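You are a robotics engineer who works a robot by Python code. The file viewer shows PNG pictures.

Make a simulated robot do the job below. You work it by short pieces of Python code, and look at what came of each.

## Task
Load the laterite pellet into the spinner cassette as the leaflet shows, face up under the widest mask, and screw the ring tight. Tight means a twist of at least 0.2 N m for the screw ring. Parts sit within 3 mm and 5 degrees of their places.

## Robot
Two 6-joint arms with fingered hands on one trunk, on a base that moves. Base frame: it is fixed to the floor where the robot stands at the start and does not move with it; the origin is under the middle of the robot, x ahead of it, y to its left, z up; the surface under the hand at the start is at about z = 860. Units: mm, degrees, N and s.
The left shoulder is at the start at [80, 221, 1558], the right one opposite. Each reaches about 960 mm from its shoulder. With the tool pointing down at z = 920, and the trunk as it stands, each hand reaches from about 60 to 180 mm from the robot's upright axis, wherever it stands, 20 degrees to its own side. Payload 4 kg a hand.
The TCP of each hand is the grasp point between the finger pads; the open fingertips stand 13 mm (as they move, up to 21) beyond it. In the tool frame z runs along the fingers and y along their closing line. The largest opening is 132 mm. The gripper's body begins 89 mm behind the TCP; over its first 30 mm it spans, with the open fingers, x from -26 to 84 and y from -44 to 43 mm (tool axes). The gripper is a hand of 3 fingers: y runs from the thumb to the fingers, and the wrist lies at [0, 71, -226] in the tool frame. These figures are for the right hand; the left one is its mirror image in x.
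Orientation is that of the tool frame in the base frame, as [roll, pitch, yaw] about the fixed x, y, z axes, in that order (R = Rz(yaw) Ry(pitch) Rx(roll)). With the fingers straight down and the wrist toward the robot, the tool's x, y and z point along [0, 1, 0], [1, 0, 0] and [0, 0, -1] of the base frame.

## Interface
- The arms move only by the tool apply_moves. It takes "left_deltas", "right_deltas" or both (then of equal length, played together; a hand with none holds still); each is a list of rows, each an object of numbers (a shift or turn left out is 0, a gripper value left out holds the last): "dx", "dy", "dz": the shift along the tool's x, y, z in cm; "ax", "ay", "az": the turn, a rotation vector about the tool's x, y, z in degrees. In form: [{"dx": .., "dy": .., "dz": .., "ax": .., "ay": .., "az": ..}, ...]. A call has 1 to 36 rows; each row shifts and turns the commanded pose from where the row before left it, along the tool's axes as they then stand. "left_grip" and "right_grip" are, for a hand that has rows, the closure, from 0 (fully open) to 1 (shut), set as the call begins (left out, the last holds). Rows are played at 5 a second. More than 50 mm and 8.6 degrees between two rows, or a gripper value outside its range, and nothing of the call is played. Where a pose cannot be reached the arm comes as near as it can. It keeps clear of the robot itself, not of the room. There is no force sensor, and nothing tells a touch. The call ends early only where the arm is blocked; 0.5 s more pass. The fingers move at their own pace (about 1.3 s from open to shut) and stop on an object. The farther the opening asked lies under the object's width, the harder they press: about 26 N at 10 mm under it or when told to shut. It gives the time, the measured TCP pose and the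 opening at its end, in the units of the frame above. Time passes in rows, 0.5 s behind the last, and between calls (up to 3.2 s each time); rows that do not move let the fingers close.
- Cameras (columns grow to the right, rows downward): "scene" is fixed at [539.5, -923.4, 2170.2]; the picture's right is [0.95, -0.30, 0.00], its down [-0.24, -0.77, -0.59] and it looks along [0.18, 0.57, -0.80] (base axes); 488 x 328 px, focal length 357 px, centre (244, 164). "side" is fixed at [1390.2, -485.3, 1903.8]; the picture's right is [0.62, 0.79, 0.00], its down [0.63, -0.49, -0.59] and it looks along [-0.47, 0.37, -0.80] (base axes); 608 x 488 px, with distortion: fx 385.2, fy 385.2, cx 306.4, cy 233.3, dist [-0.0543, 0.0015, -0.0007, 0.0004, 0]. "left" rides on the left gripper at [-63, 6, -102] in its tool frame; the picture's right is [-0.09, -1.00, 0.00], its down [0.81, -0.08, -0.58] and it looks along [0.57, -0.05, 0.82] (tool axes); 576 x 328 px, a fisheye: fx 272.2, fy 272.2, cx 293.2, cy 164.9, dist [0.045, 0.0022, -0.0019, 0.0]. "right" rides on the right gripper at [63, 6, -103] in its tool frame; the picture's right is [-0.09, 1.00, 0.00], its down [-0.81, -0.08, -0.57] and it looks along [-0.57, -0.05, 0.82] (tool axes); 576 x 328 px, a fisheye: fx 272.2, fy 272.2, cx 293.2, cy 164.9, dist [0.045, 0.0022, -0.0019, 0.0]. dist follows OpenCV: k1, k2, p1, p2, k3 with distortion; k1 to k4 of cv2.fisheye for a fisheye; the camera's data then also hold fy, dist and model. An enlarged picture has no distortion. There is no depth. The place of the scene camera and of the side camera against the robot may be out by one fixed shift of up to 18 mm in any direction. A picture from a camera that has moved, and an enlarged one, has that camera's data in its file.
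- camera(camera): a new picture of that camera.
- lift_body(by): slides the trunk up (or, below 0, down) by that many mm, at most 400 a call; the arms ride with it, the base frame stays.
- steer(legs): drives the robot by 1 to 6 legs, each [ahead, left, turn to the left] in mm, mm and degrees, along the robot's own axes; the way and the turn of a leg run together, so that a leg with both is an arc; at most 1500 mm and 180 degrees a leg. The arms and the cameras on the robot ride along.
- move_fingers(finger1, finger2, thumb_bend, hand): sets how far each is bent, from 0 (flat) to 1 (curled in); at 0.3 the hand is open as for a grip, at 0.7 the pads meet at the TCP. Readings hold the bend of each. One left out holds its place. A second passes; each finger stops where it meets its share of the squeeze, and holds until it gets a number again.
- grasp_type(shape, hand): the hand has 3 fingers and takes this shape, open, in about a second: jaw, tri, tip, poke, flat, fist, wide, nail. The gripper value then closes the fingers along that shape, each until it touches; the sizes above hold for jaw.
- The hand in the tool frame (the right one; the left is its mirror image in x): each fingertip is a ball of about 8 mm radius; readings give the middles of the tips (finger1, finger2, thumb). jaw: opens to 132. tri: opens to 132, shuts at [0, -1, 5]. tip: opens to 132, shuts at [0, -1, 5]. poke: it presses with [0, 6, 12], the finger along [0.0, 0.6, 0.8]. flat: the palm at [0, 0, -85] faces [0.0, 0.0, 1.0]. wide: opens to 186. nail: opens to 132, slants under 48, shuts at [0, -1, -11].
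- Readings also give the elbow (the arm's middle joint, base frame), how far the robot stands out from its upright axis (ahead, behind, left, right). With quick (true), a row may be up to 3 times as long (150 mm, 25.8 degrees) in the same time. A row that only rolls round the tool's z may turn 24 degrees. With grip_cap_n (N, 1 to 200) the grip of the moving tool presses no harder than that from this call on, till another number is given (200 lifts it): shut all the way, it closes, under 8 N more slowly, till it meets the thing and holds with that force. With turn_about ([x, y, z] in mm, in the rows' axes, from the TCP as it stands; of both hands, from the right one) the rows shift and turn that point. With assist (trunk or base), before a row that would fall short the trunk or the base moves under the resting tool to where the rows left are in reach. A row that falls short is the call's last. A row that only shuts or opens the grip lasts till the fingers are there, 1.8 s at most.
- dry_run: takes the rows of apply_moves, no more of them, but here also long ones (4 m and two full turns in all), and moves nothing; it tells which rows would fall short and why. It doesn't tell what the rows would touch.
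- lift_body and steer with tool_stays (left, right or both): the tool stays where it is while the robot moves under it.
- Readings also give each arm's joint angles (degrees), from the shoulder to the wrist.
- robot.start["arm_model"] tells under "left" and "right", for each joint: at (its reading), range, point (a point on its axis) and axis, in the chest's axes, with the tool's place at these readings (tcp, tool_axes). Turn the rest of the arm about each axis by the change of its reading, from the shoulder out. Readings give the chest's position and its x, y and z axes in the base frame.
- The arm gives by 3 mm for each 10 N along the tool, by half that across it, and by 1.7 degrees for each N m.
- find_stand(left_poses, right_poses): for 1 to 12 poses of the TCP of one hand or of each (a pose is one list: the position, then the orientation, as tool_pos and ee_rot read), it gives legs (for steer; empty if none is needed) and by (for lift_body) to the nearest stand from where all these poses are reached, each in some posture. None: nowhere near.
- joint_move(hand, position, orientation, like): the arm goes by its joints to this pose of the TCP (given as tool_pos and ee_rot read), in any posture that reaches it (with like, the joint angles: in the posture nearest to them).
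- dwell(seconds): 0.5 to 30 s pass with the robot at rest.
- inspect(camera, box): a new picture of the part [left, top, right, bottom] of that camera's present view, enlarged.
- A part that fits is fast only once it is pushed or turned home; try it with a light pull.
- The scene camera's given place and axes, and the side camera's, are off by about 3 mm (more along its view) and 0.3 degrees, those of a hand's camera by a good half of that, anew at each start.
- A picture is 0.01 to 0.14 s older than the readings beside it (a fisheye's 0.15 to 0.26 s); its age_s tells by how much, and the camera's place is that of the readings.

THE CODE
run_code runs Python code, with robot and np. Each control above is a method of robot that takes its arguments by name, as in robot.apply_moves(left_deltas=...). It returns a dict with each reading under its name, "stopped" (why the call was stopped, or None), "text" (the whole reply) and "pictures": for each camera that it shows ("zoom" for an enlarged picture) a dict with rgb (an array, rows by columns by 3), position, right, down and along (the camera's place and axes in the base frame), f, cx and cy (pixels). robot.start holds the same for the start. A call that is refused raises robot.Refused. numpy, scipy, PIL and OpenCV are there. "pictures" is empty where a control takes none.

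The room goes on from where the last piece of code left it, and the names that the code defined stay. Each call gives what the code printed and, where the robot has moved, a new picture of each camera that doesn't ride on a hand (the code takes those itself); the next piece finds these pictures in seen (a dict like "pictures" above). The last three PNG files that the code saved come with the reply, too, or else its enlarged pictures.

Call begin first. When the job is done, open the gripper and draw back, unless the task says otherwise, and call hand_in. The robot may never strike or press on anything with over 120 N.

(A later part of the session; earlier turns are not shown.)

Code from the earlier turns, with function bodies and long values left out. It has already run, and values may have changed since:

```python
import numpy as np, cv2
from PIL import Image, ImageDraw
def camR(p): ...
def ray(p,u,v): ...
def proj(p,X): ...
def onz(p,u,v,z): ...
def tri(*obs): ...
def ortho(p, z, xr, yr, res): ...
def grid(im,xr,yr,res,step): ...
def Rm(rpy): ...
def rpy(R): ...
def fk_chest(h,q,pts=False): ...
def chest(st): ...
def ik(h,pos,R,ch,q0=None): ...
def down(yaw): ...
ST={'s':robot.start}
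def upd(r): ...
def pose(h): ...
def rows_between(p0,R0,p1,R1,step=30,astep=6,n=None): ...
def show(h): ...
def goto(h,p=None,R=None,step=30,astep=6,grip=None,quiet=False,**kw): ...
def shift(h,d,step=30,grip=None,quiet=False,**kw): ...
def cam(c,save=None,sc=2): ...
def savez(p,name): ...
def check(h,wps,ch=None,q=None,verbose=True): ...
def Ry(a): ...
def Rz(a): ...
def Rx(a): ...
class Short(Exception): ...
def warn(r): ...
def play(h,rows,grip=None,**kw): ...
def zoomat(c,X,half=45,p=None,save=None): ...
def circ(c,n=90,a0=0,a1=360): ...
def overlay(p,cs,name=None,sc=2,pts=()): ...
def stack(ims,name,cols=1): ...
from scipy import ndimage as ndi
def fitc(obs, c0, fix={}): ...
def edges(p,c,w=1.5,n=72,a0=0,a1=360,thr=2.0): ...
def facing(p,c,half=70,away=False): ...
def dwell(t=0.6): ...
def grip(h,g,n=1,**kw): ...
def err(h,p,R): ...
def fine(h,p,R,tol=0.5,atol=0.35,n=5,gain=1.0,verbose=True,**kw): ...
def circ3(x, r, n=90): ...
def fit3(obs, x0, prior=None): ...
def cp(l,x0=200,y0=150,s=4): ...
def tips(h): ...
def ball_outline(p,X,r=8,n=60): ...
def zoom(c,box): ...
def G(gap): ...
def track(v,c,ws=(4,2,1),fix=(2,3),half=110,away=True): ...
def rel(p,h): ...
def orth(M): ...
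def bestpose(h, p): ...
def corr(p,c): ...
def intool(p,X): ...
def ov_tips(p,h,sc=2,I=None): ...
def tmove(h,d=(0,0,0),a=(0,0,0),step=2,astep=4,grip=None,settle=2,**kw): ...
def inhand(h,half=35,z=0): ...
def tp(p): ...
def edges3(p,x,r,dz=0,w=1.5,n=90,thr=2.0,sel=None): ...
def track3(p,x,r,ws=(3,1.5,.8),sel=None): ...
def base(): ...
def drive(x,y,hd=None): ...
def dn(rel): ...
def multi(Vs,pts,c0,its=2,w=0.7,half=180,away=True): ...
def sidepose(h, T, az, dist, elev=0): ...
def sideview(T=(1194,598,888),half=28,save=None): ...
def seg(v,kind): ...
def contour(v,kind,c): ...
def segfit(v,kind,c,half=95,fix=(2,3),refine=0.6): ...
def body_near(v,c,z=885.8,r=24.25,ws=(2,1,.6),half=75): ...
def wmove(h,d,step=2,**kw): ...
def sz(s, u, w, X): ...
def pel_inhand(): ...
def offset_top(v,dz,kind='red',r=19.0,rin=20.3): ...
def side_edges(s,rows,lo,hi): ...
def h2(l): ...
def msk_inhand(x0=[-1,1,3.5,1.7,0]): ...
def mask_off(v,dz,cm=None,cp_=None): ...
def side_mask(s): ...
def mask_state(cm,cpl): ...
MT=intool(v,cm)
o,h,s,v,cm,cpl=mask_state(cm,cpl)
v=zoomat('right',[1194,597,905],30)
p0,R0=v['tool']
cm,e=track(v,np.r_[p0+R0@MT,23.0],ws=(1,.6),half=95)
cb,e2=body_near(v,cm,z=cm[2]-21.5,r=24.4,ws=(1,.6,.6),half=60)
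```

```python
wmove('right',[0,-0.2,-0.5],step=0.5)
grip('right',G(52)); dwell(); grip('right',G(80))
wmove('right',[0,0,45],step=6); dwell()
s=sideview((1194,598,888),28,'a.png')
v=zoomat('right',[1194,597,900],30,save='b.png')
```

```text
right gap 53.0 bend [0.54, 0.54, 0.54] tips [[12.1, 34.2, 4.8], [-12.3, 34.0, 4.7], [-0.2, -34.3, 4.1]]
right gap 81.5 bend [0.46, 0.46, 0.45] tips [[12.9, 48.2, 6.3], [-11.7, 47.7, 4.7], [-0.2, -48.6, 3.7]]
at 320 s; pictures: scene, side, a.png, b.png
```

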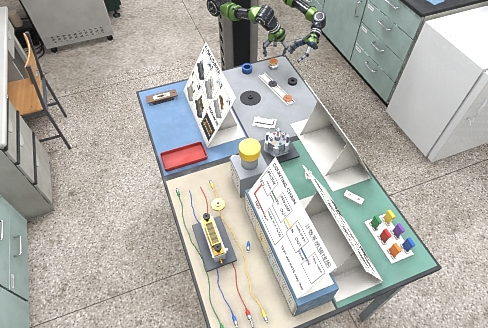

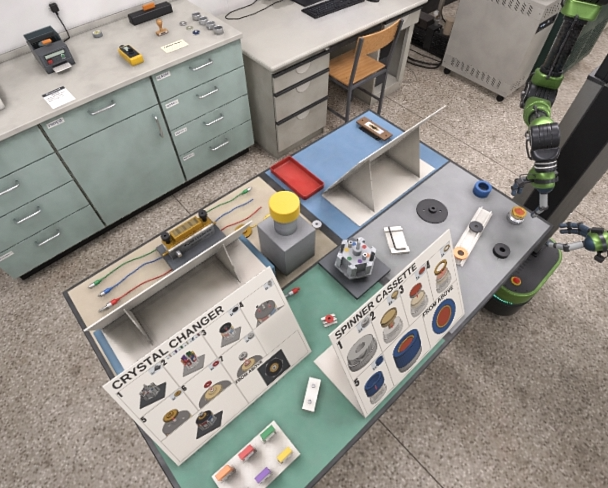

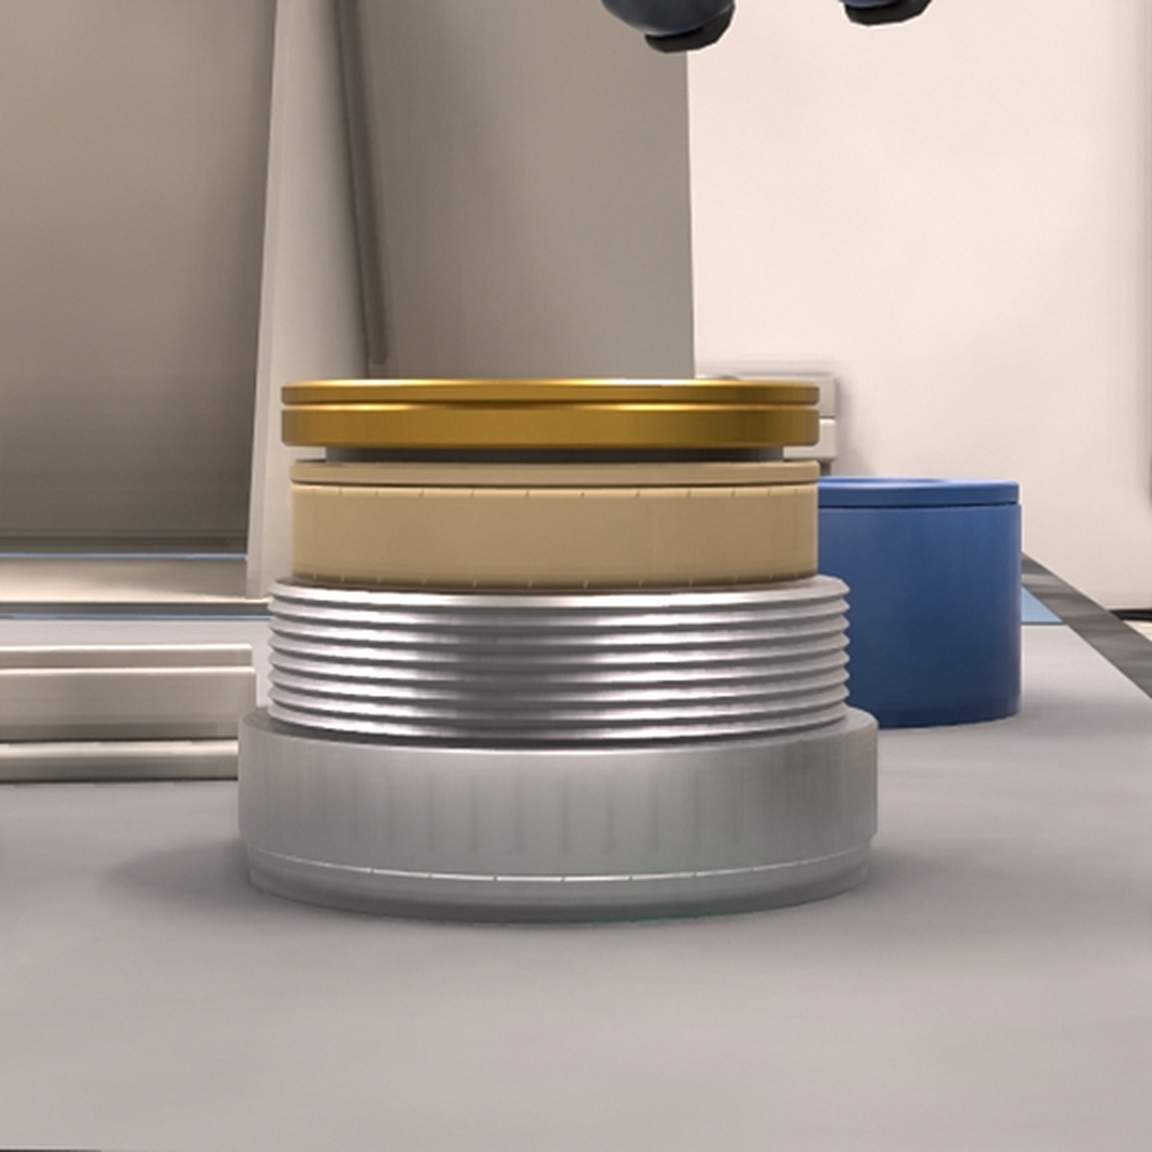

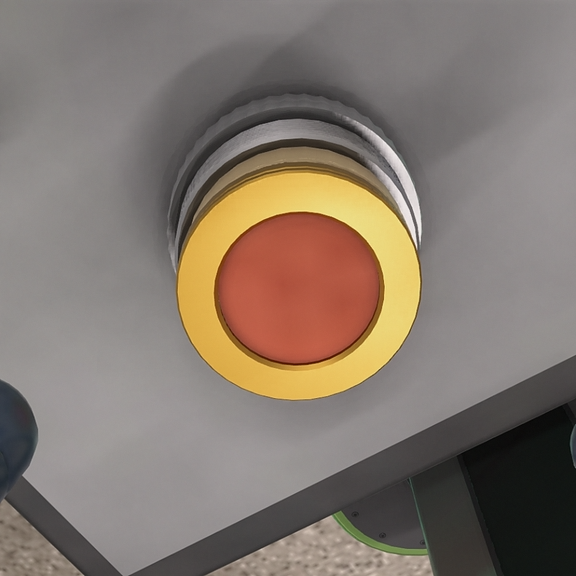

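```python
goto('right',[1130,600,980],down(-105),step=15)
r=upd(robot.lift_body(by=100,tool_stays='both')); warn(r); show('left'); show('right'); print(r['chest position'],r['trunk travel left (down, up)'])
ch=chest(ST['s']); q=ST['s']['right_joint angles']
for yaw in range(-150,30,10):
    q,e=ik('right',[1194,597,902],down(yaw),ch,q); print(yaw,q.round(0),round(e,1))
Rr=down(-100)@Rx(-1.0)
goto('right',[1040,610,935],Rr,step=15); dwell()
ring=np.array([1039.5,610.2,892.5,29.2])
v=zoomat('right',ring[:3],42); c,e=segfit(v,'blue',ring); print(c,e,intool(v,c)); c2,e=segfit(v,'blue',ring,fix=(3,)); print(c2,e,intool(v,c2))
overlay(v,[c],'b.png',sc=1)
```

```text
right pos [1130.3  598.2  980.8] rot [-179.9    0.3 -105.1] gap 81.5 q [-14.9  -3.4   0.  117.1  32.5 -88.9 130.6] t 321.5
left pos [1334.6  620.7  889. ] rot [-172.8  -52.9  178.8] gap 84.7 q [ 20.3  -7.5   0.   72.2  77.  -55.6 135.8] t 323.7
right pos [1130.4  598.9  980.1] rot [ 180.     0.3 -105.2] gap 81.5 q [-14.9  -5.8   0.  103.   33.7 -75.1 121.6] t 323.7
[1166.6, 1036.2, 1576.8] [-831.0, 9.0]
-150 [-26.  -3.   0.  87.   8. -43. 172.] 35.6
-140 [-30.  -3.   0.  87.   6. -44. 171.] 0.0
-130 [-28.  -2.   0.  86.  16. -47. 155.] 0.0
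-120 [-26.  -2.   0.  86.  25. -51. 140.] 0.0
-110 [-25.  -1.   0.  84.  31. -56. 127.] 0.0
-100 [-23.   1.   0.  83.  36. -62. 116.] 0.0
-90 [-22.   2.   0.  81.  38. -68. 106.] 0.0
-80 [-22.   4.   0.  79.  40. -75.  97.] 0.0
-70 [-21.   6.   0.  76.  40. -81.  89.] 0.0
-60 [-21.   8.   0.  74.  40. -87.  81.] 0.0
-50 [-22.  10.   0.  71.  39. -93.  73.] 0.0
-40 [-22.  12.   0.  68.  36. -98.  66.] 0.0
-30 [ -23.   14.    0.   66.   33. -102.   58.] 0.0
-20 [ -24.   16.    0.   63.   30. -107.   49.] 0.0
-10 [ -25.   18.    0.   61.   25. -110.   41.] 0.0
0 [ -26.   19.    0.   59.   20. -113.   32.] 0.0
10 [ -27.   20.    0.   57.   15. -115.   23.] 0.0
20 [ -29.   21.    0.   55.    9. -115.   14.] 4.6
right pos [1039.   610.7  934.5] rot [ 179.3   -0.2 -100. ] gap 81.5 q [  0.   -9.2   0.   99.   38.5 -81.  100.5] t 325.6
[1041.63  607.06  892.5    29.2 ] 0.14459716316730223 [ 3.93 -4.26 41.27]
[1042.43  608.83  889.47   29.2 ] 0.08344433592056963 [ 2.04 -4.78 44.28]
at 326 s; pictures: scene, side, b.png
```

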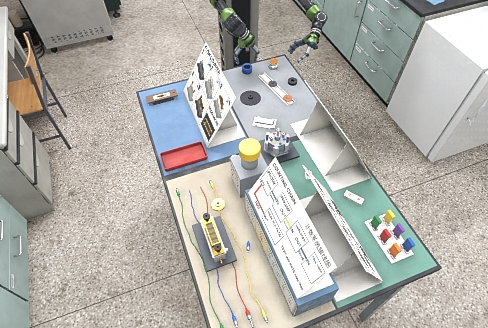

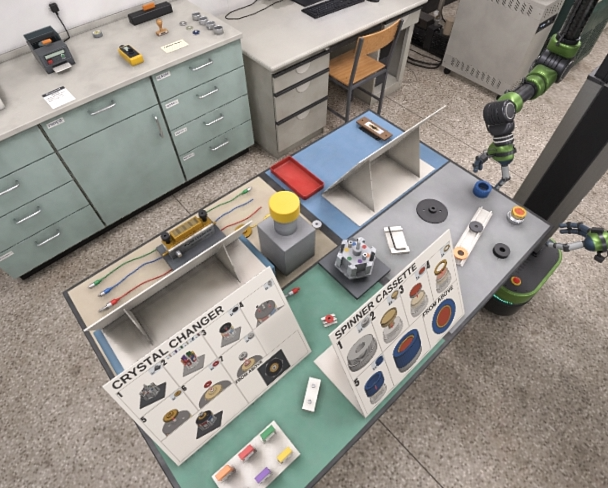

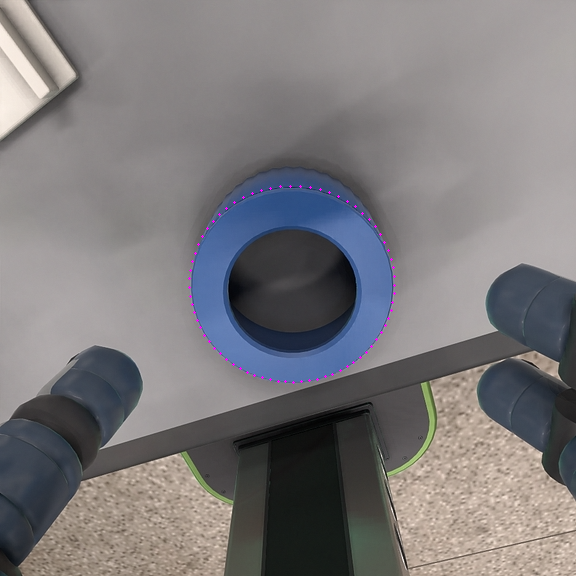

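```python
goto('right',[c[0],c[1]+.5,905],down(-100),step=8); dwell()
v=zoomat('right',ring[:3],42); c,e=segfit(v,'blue',c); d=intool(v,c); print(c,e,d,ST['s']['right_ee_rot'])
tmove('right',[d[0],d[1]-0.3,d[2]+7],step=4); dwell()
v=zoomat('right',ring[:3],42); c,e=segfit(v,'blue',c); d=intool(v,c); print(c,e,d); c2,e=segfit(v,'blue',c,fix=(3,)); print(intool(v,c2))
ov_tips(v,'right',I=overlay(v,[c])).save('b.png')
```

```text
right pos [1040.6  607.9  905.8] rot [179.6  -0.2 -99.6] gap 81.5 q [ -0.3  -7.9   0.   92.8  39.4 -77.3  97.2] t 327.6
[1041.25  606.07  892.5    29.2 ] 0.21092599122449468 [ 1.65 -0.02 12.27] [179.6, -0.2, -99.6]
[1041.8   605.62  892.5    29.2 ] 0.22944011411277218 [ 1.55  1.76 -7.33]
[-0.21  1.7  -5.7 ]
at 330 s; pictures: scene, side, b.png
```

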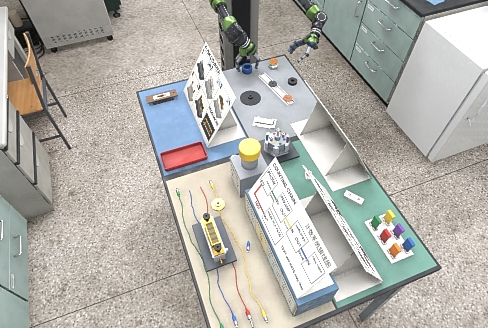

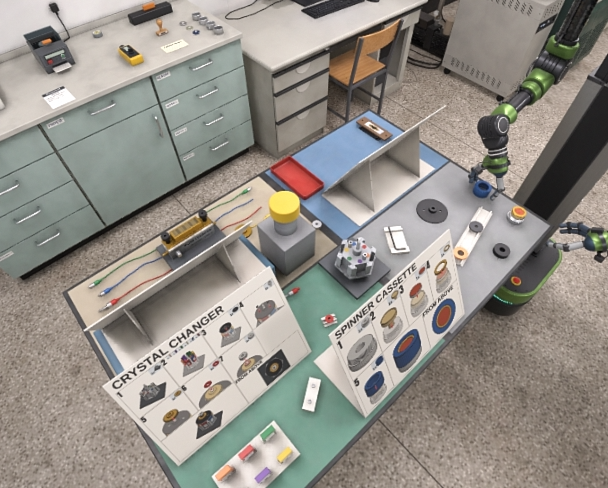

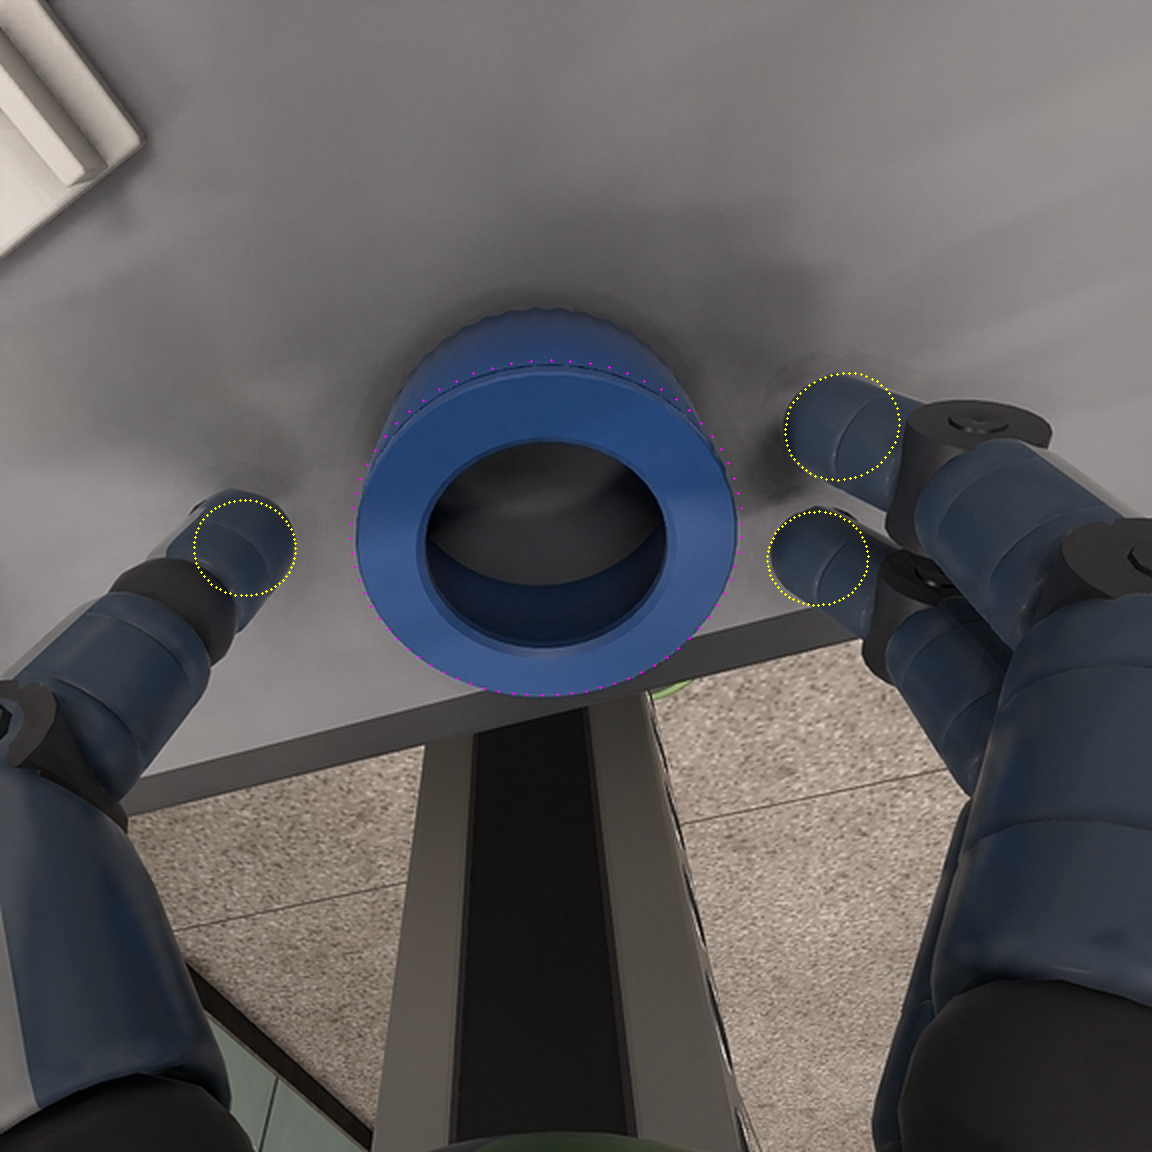

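```python
tmove('right',[1.0,1.0,0],step=2)
grip('right',G(46),grip_cap_n=15); dwell()
def ring_inhand(x0=[-1,0.5,-5.7,0,0]):
    q=tp(inhand('right',42,-4)); return track3(q,x0,29.2,ws=(2,1,.5),sel=lambda a:100<a<260 or a<20 or a>340 or 60<a<80 or 280<a<300)
wmove('right',[0,0,15],step=3); dwell(); print(ring_inhand())
wmove('right',[0,0,50],step=8)
goto('right',[1194,596.5,950],down(-100),step=10)
goto('right',[1194,596.5,935],down(-100),step=4); dwell(); print(ring_inhand())
s=sideview((1194,598,900),36,'a.png')
v=zoomat('right',[1194,597,920],42); Image.fromarray(v['rgb']).resize((1152,1152),Image.LANCZOS).save('b.png')
```

```text
right gap 52.8 bend [0.55, 0.54, 0.54] tips [[11.8, 32.8, 4.6], [-12.6, 34.8, 5.4], [0.2, -34.4, 3.1]]
(array([-2.82,  0.89, -6.21,  1.73, -0.64]), 0.14166131911789873)
right pos [1193.5  595.4  950.6] rot [ 179.9    0.2 -100. ] gap 51.7 q [-23.4  -0.6   0.   92.8  33.3 -69.1 121.7] t 340.8
right pos [1192.9  597.4  933.4] rot [-180.     0.4 -100.1] gap 51.7 q [-23.5  -0.5   0.   89.8  33.9 -66.8 120. ] t 342.1
(array([-2.94,  0.13, -5.72,  0.69,  0.08]), 0.19639085122583091)
at 343 s; pictures: scene, side, a.png, b.png
```

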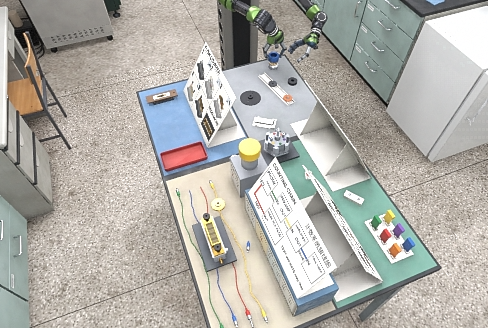

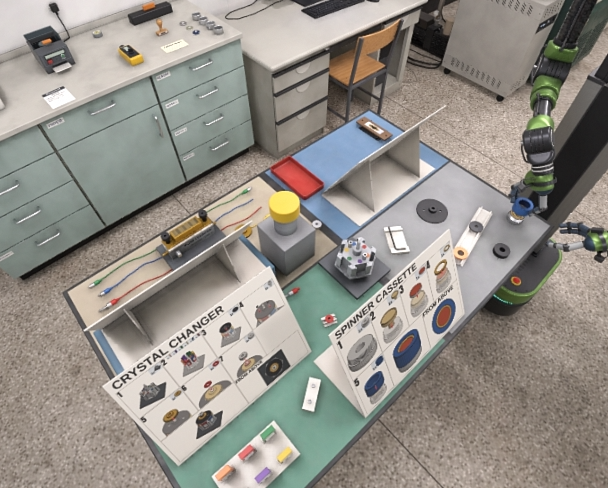

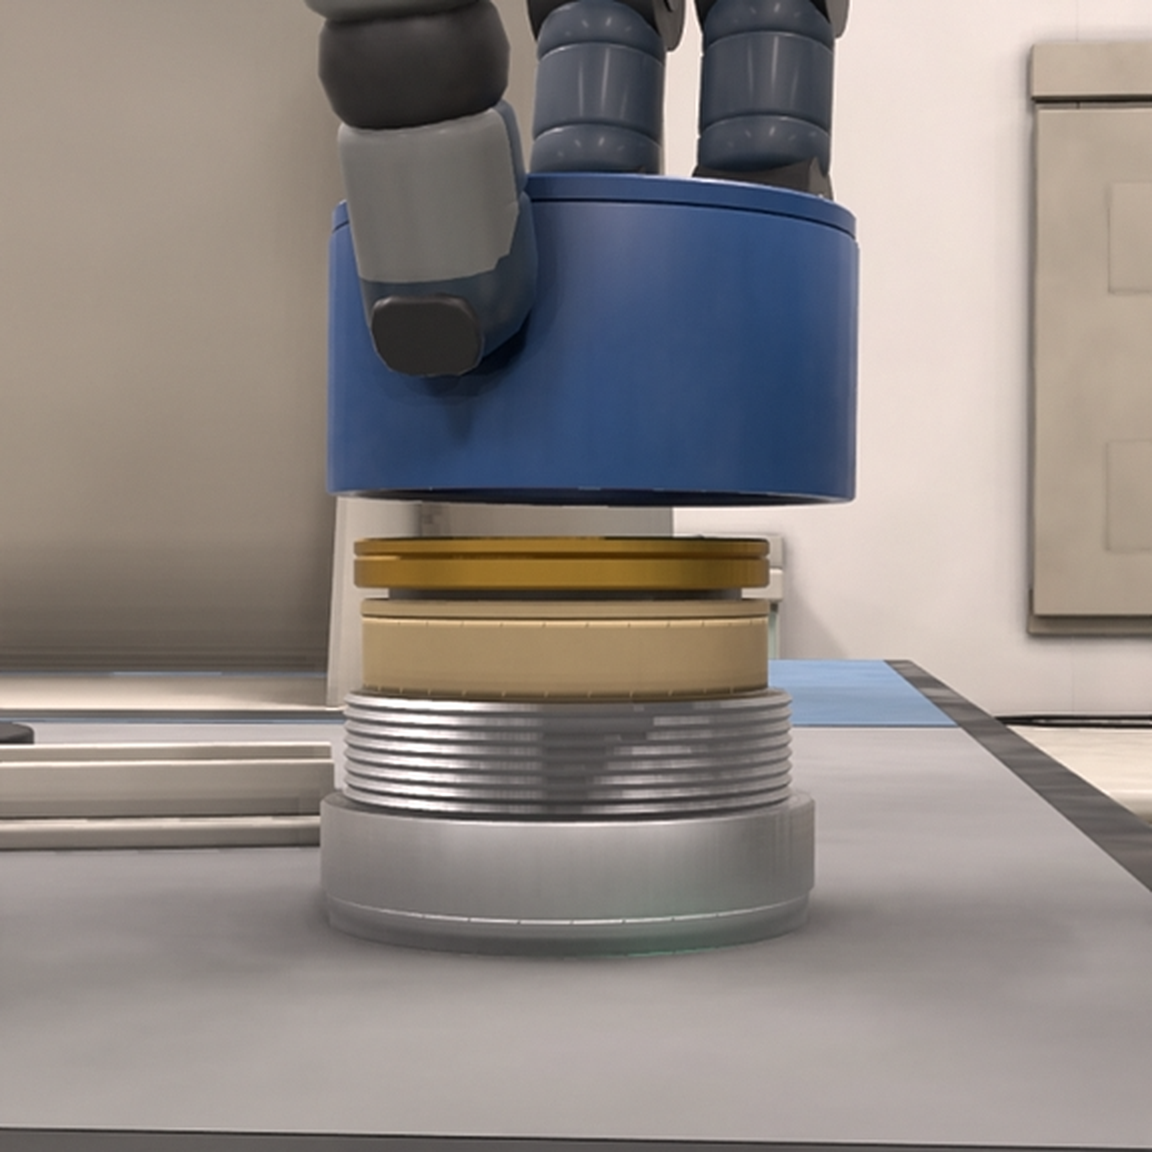

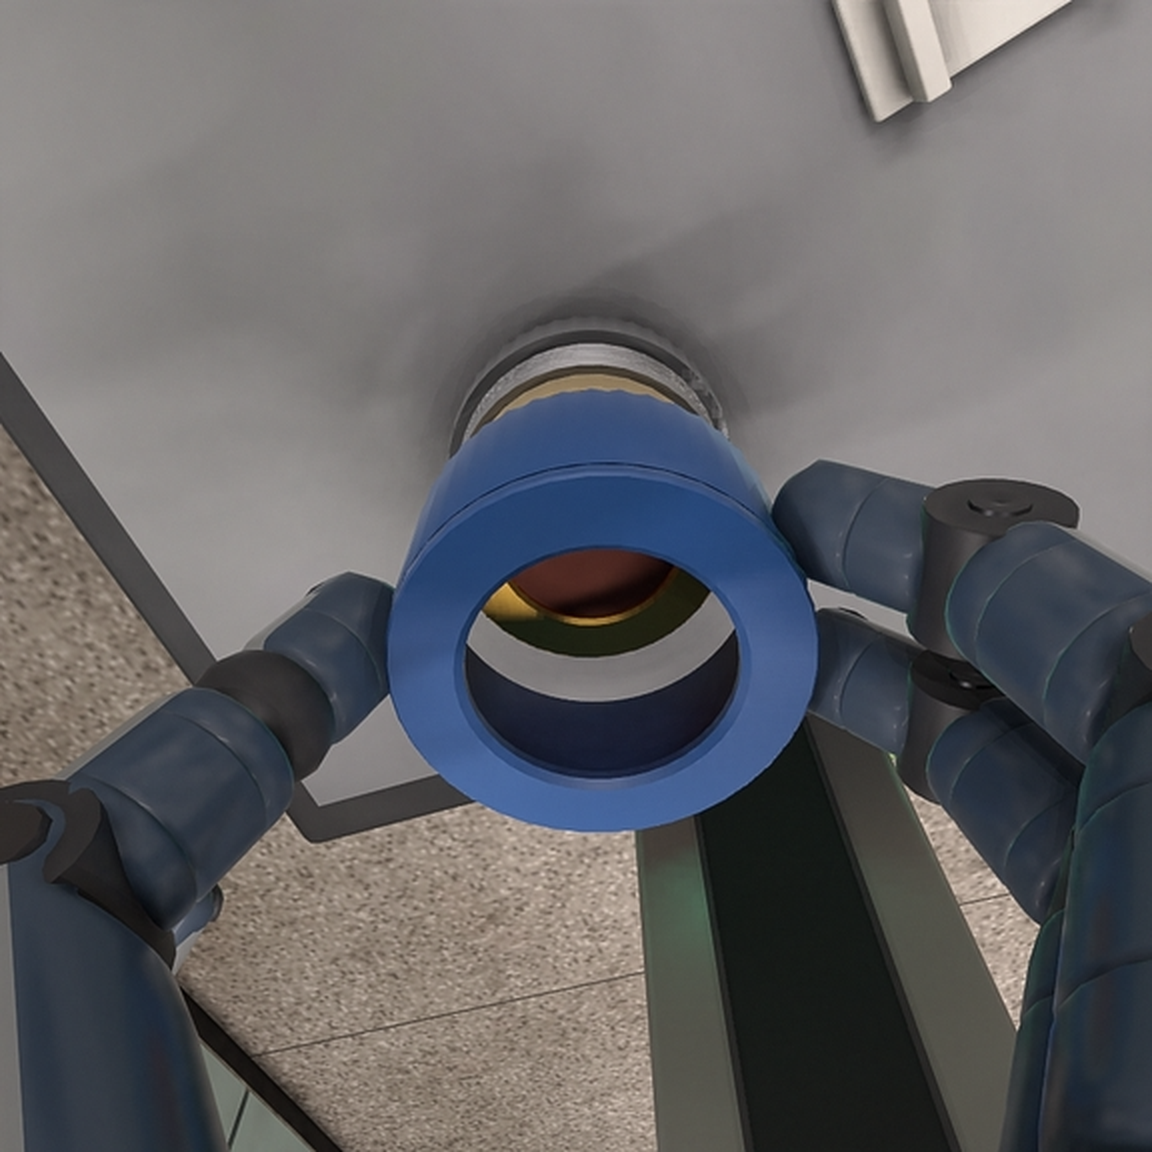

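```python
def ring_off(v):
    p0,R0=v['tool']
    x,e=track3(v,np.r_[p0+R0@[-2.9,0.4,-5.8],0,0],29.2,ws=(2,1,.5))
    cb,e2=body_near(v,[1194.3,596.8],z=885.6,r=24.4,ws=(1.2,.8,.5),half=45)
    return x,cb,e,e2
x,cb,e,e2=ring_off(v); print(x,cb,e,e2,(x[:2]-cb[:2]),(x[:2]-cb[:2])@v['right'][:2])
cm,e=fitc([(v,h2([(500,625),(545,649),(595,657),(645,648),(690,620)]))],[1194,597,903.7,23.3],{2:903.5,3:23.3}); print('mask',cm,e,(x[:2]-cm[:2])@v['right'][:2])
ci,e=fitc([(v,h2([(468,650),(520,685),(600,702),(680,685),(738,640)]))],[1194,597,908,25.6],{2:x[2]-32.3,3:25.6}); print('ring inner bottom',ci,e,(ci[:2]-cm[:2])@v['right'][:2])
overlay(v,[cb,cm,ci,np.r_[x[:3],29.2]],'b.png')
```

```text
[1193.76  601.1   937.99   -0.96   -0.74] [1193.97  597.45  885.6    24.4 ] 0.2166032229513777 0.08131278109658086 [-0.21  3.65] 1.1688920443577109
mask [1193.4   596.36  903.5    23.3 ] 0.08003052338468179 0.9113420062331212
ring inner bottom [1193.84  603.42  905.69   25.6 ] 0.8965078120859449 1.4540648004794474
at 343 s; pictures: b.png
```

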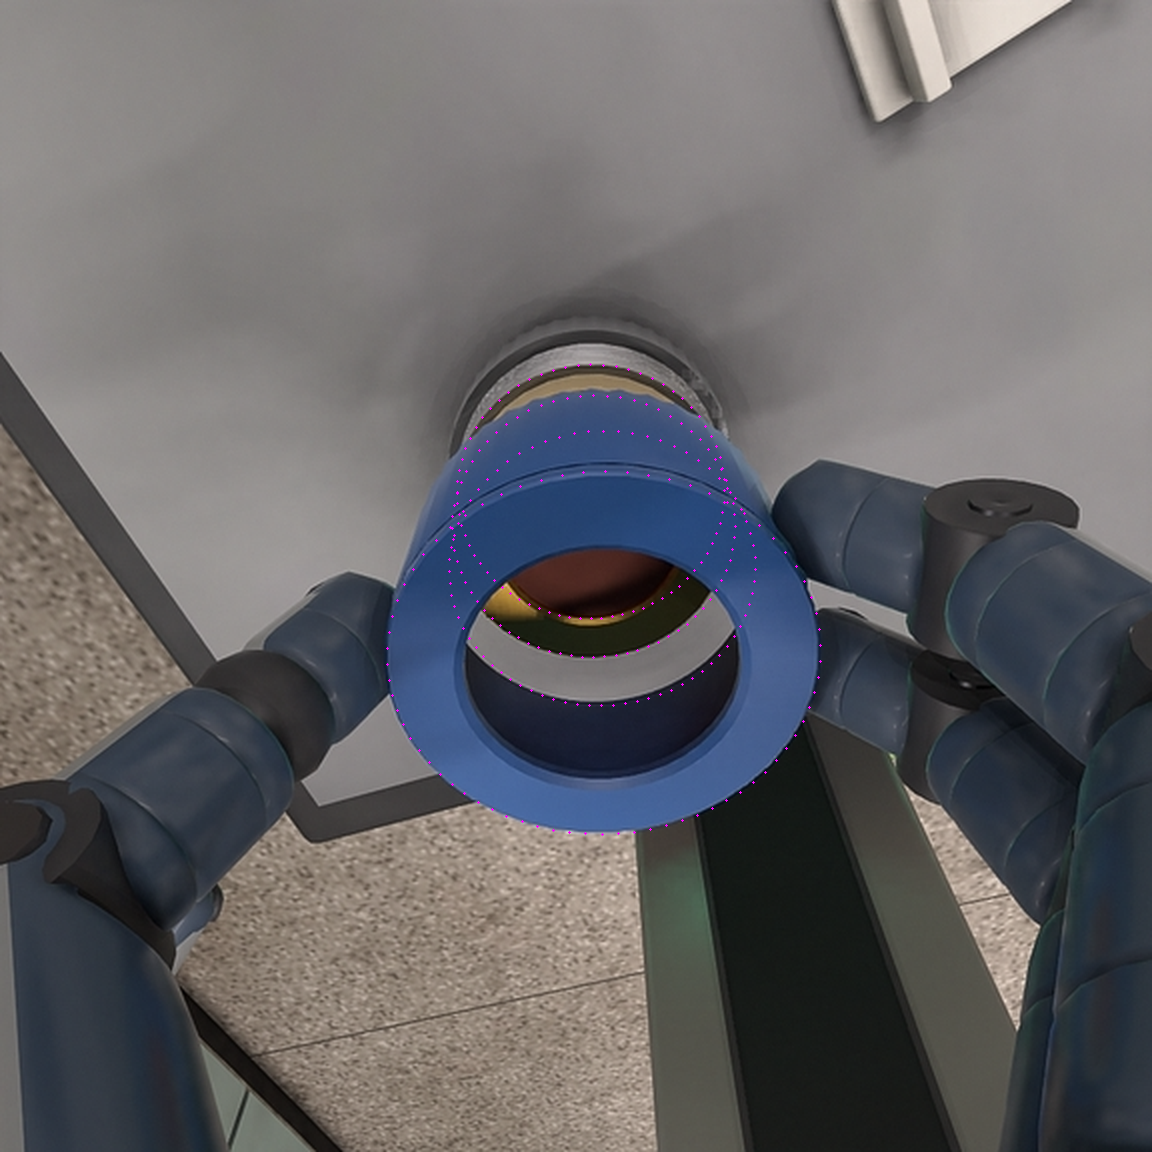

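```python
def wmove2(h,d,a=(0,0,0),step=2,**kw):
    p0,R0=pose(h); return tmove(h,R0.T@np.array(d,float),R0.T@np.array(a,float),step=step,**kw)
wmove2('right',[0.4+0.3,-2.8-0.4,-3],[0.9,0.6,0],step=1); dwell()
def side_ring(s,verbose=True):
    im=s['rgb'][::-1,::-1].astype(float); r,g,b=im[...,0],im[...,1],im[...,2]
    m=((b-r)/(r+g+b+1)>0.13); lab,n=ndi.label(ndi.binary_opening(m,iterations=2)); k=1+np.argmax(ndi.sum(m,lab,range(1,n+1))); m=lab==k
    return m
s=sideview((1194,598,900),36,'a.png')
v=zoomat('right',[1194,597,920],42)
x,cb,e,e2=ring_off(v); print(x,cb,e,e2,(x[:2]-cb[:2]),(x[:2]-cb[:2])@v['right'][:2])
```

```text
[1194.81  598.38  935.25   -0.69   -0.29] [1193.93  597.46  885.6    24.4 ] 0.1913970201177096 0.1544310957364783 [0.88 0.92] -0.5996819161515095
at 345 s; pictures: scene, side, a.png
```

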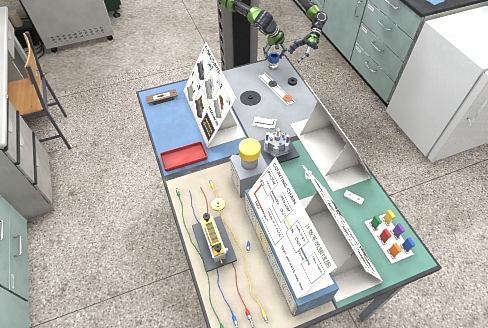

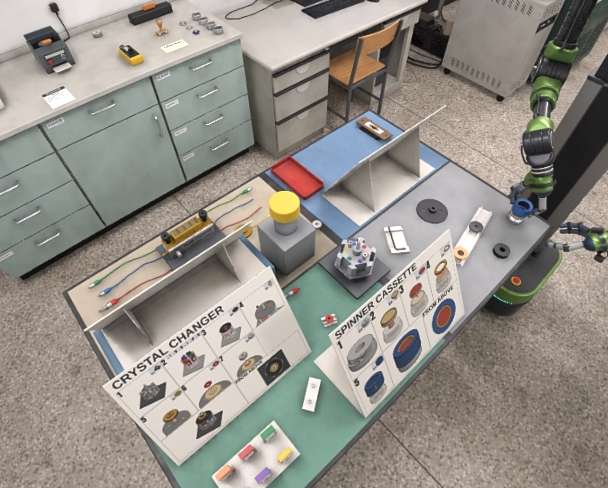

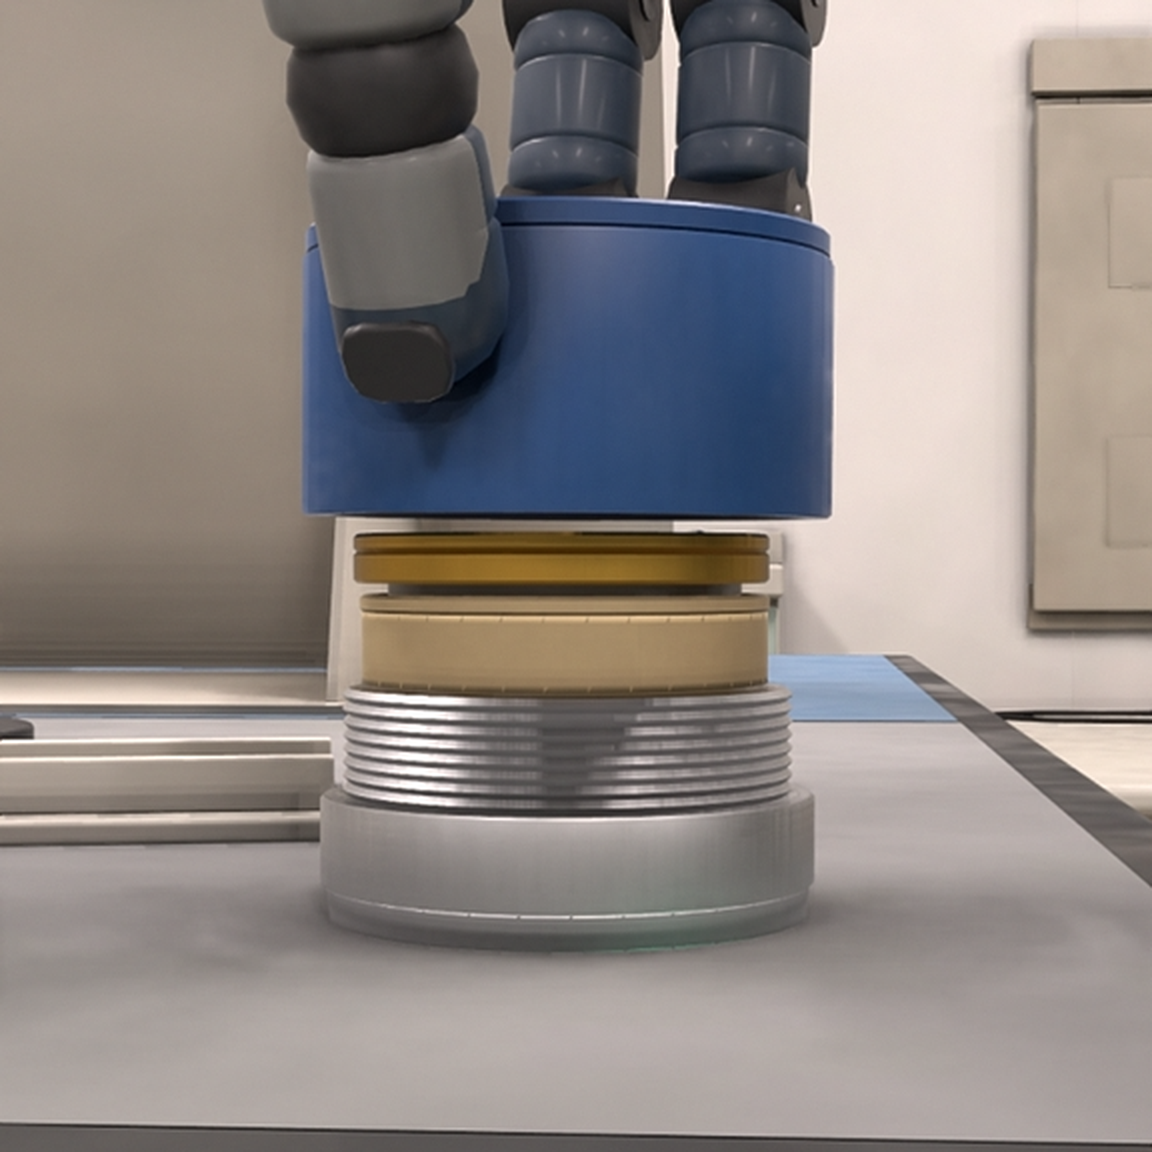

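```python
wmove('right',[-0.5,0,-17.5],step=1.5); dwell(); show('right')
s=sideview((1194,598,892),32,'a.png')
v=zoomat('right',[1194,597,905],42)
x,cb,e,e2=ring_off(v); print(x,cb,e,e2,(x[:2]-cb[:2]),(x[:2]-cb[:2])@v['right'][:2]); overlay(v,[cb],'b.png')
```

```text
right pos [1196.1  593.6  912.6] rot [ 179.3    0.5 -100. ] gap 51.7 q [-23.7   0.7   0.   85.3  34.2 -64.2 118.5] t 348.4
[1195.94  598.12  917.61   -0.78    0.18] [1194.15  595.09  885.6    24.4 ] 0.190556430092754 0.24174719077066079 [1.78 3.02] -0.918667346279508
at 348 s; pictures: scene, side, a.png, b.png
```

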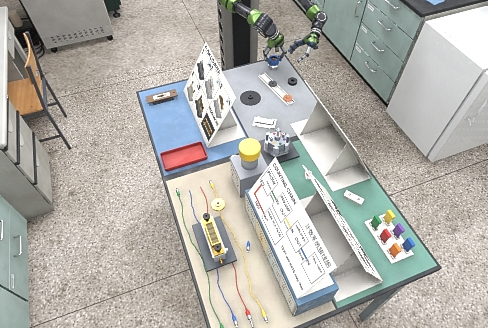

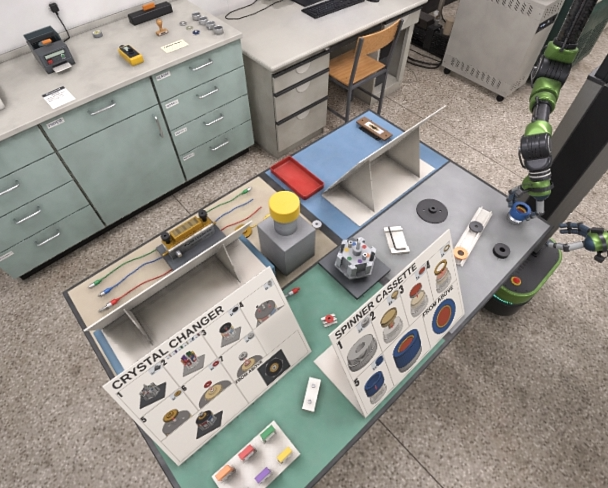

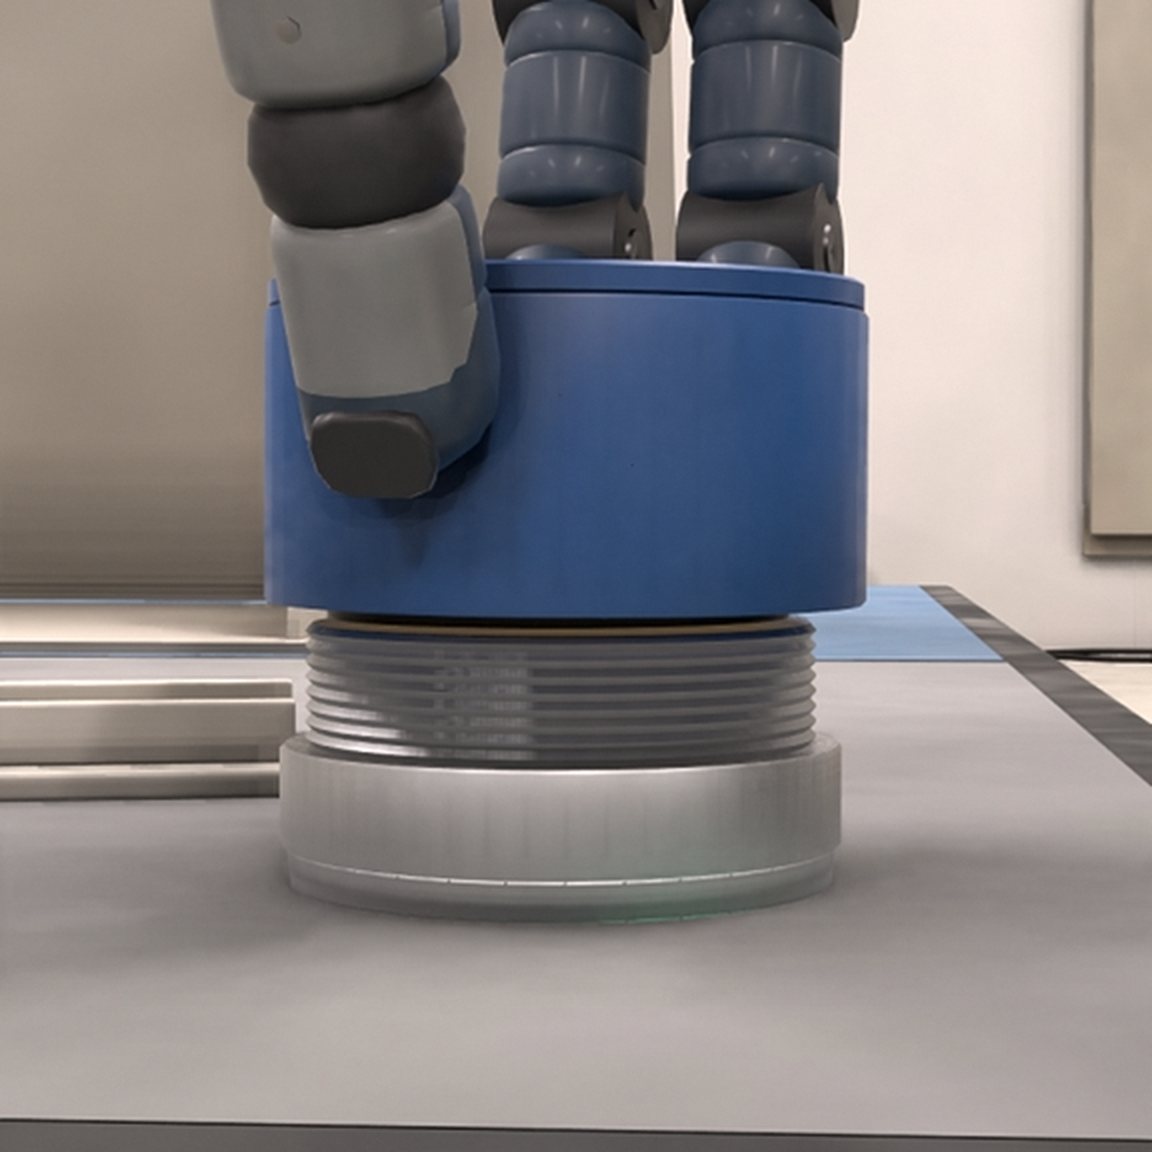

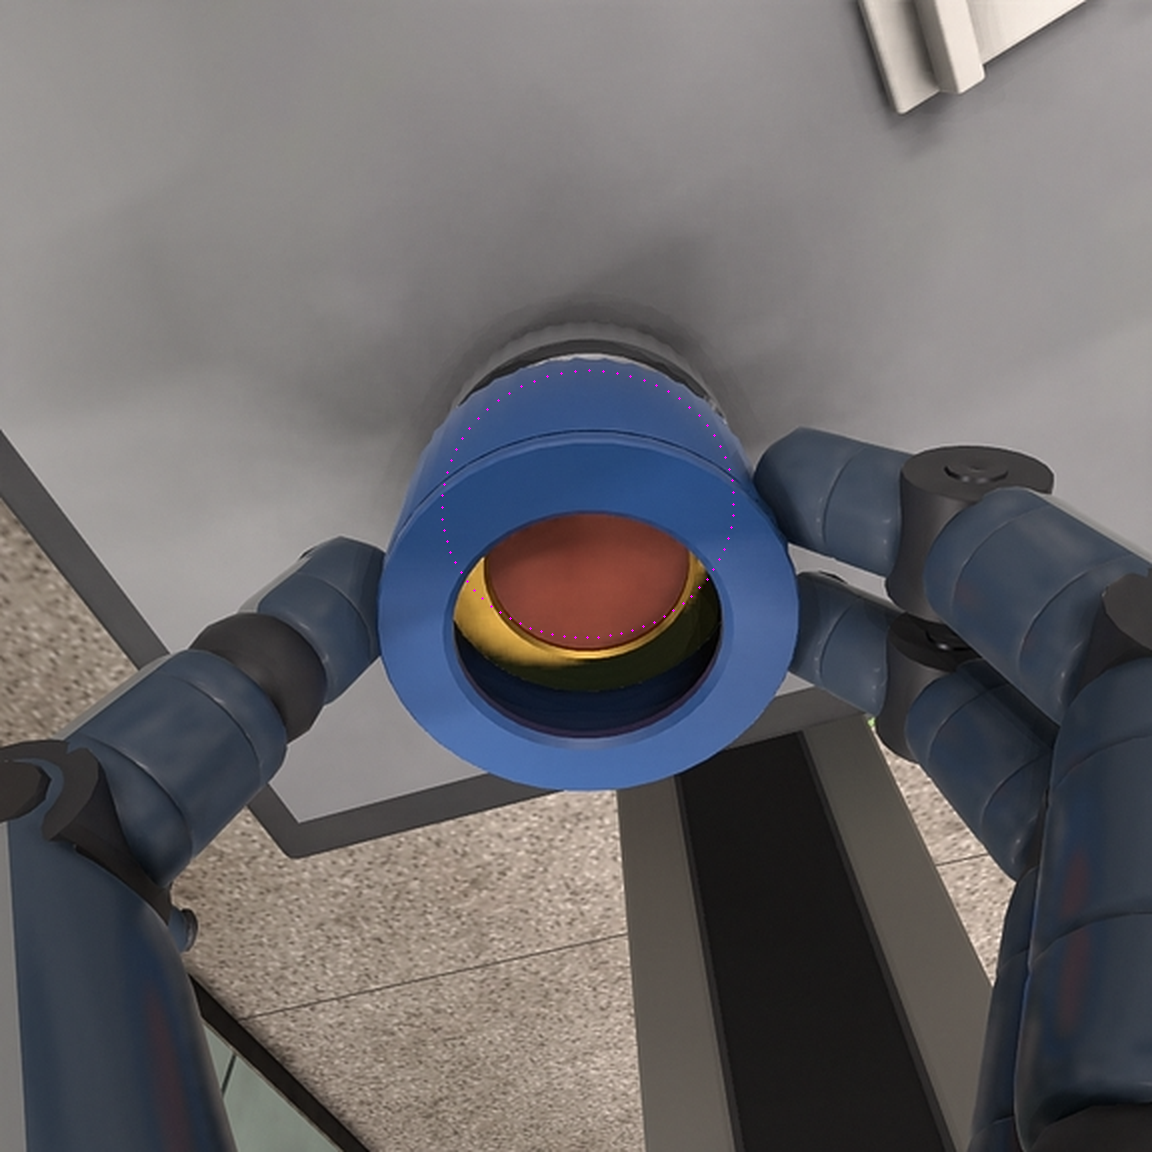

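```python
cs,e=fitc([(v,h2([(590,339),(520,355),(660,357),(470,393),(710,400)]))],[1194,597,874.5,27.6],{2:874.5,3:27.6}); cs,e=body_near(v,cs,874.5,27.6,ws=(.6,.6),half=50)
lat=(x[:2]-cs[:2])@v['right'][:2]; o=np.linalg.solve(np.array([-s['right'][:2],v['right'][:2]]),[0.6,lat]); print(cs,e,lat,o)
o=np.clip(o,-1.2,1.2)*0.8
wmove('right',[-o[0],-o[1],0],step=1)
ims=[]
for i in range(3):
    wmove('right',[0,0,-2],step=0.5); dwell(); show('right')
    s=sideview((1194,598,886),30); ims.append(s['rgb'][::-1,::-1])
stack(ims,'a.png',2)
```

```text
[1194.52  596.67  874.5    27.6 ] 0.12555555199254487 -0.9879158250024767 [1.24 0.77]
right pos [1193.3  593.3  911.5] rot [ 179.3    0.5 -100. ] gap 51.7 q [-23.4   0.9   0.   84.9  34.4 -64.2 118.1] t 351.1
right pos [1193.   595.2  910. ] rot [ 179.3    0.5 -100. ] gap 51.6 q [-23.5   0.7   0.   84.6  34.5 -63.7 117.9] t 353.0
right pos [1193.   592.7  908.1] rot [ 179.3    0.5 -100.1] gap 52.1 q [-23.4   1.    0.   83.9  34.6 -63.5 117.5] t 354.9
at 355 s; pictures: scene, side, a.png
```

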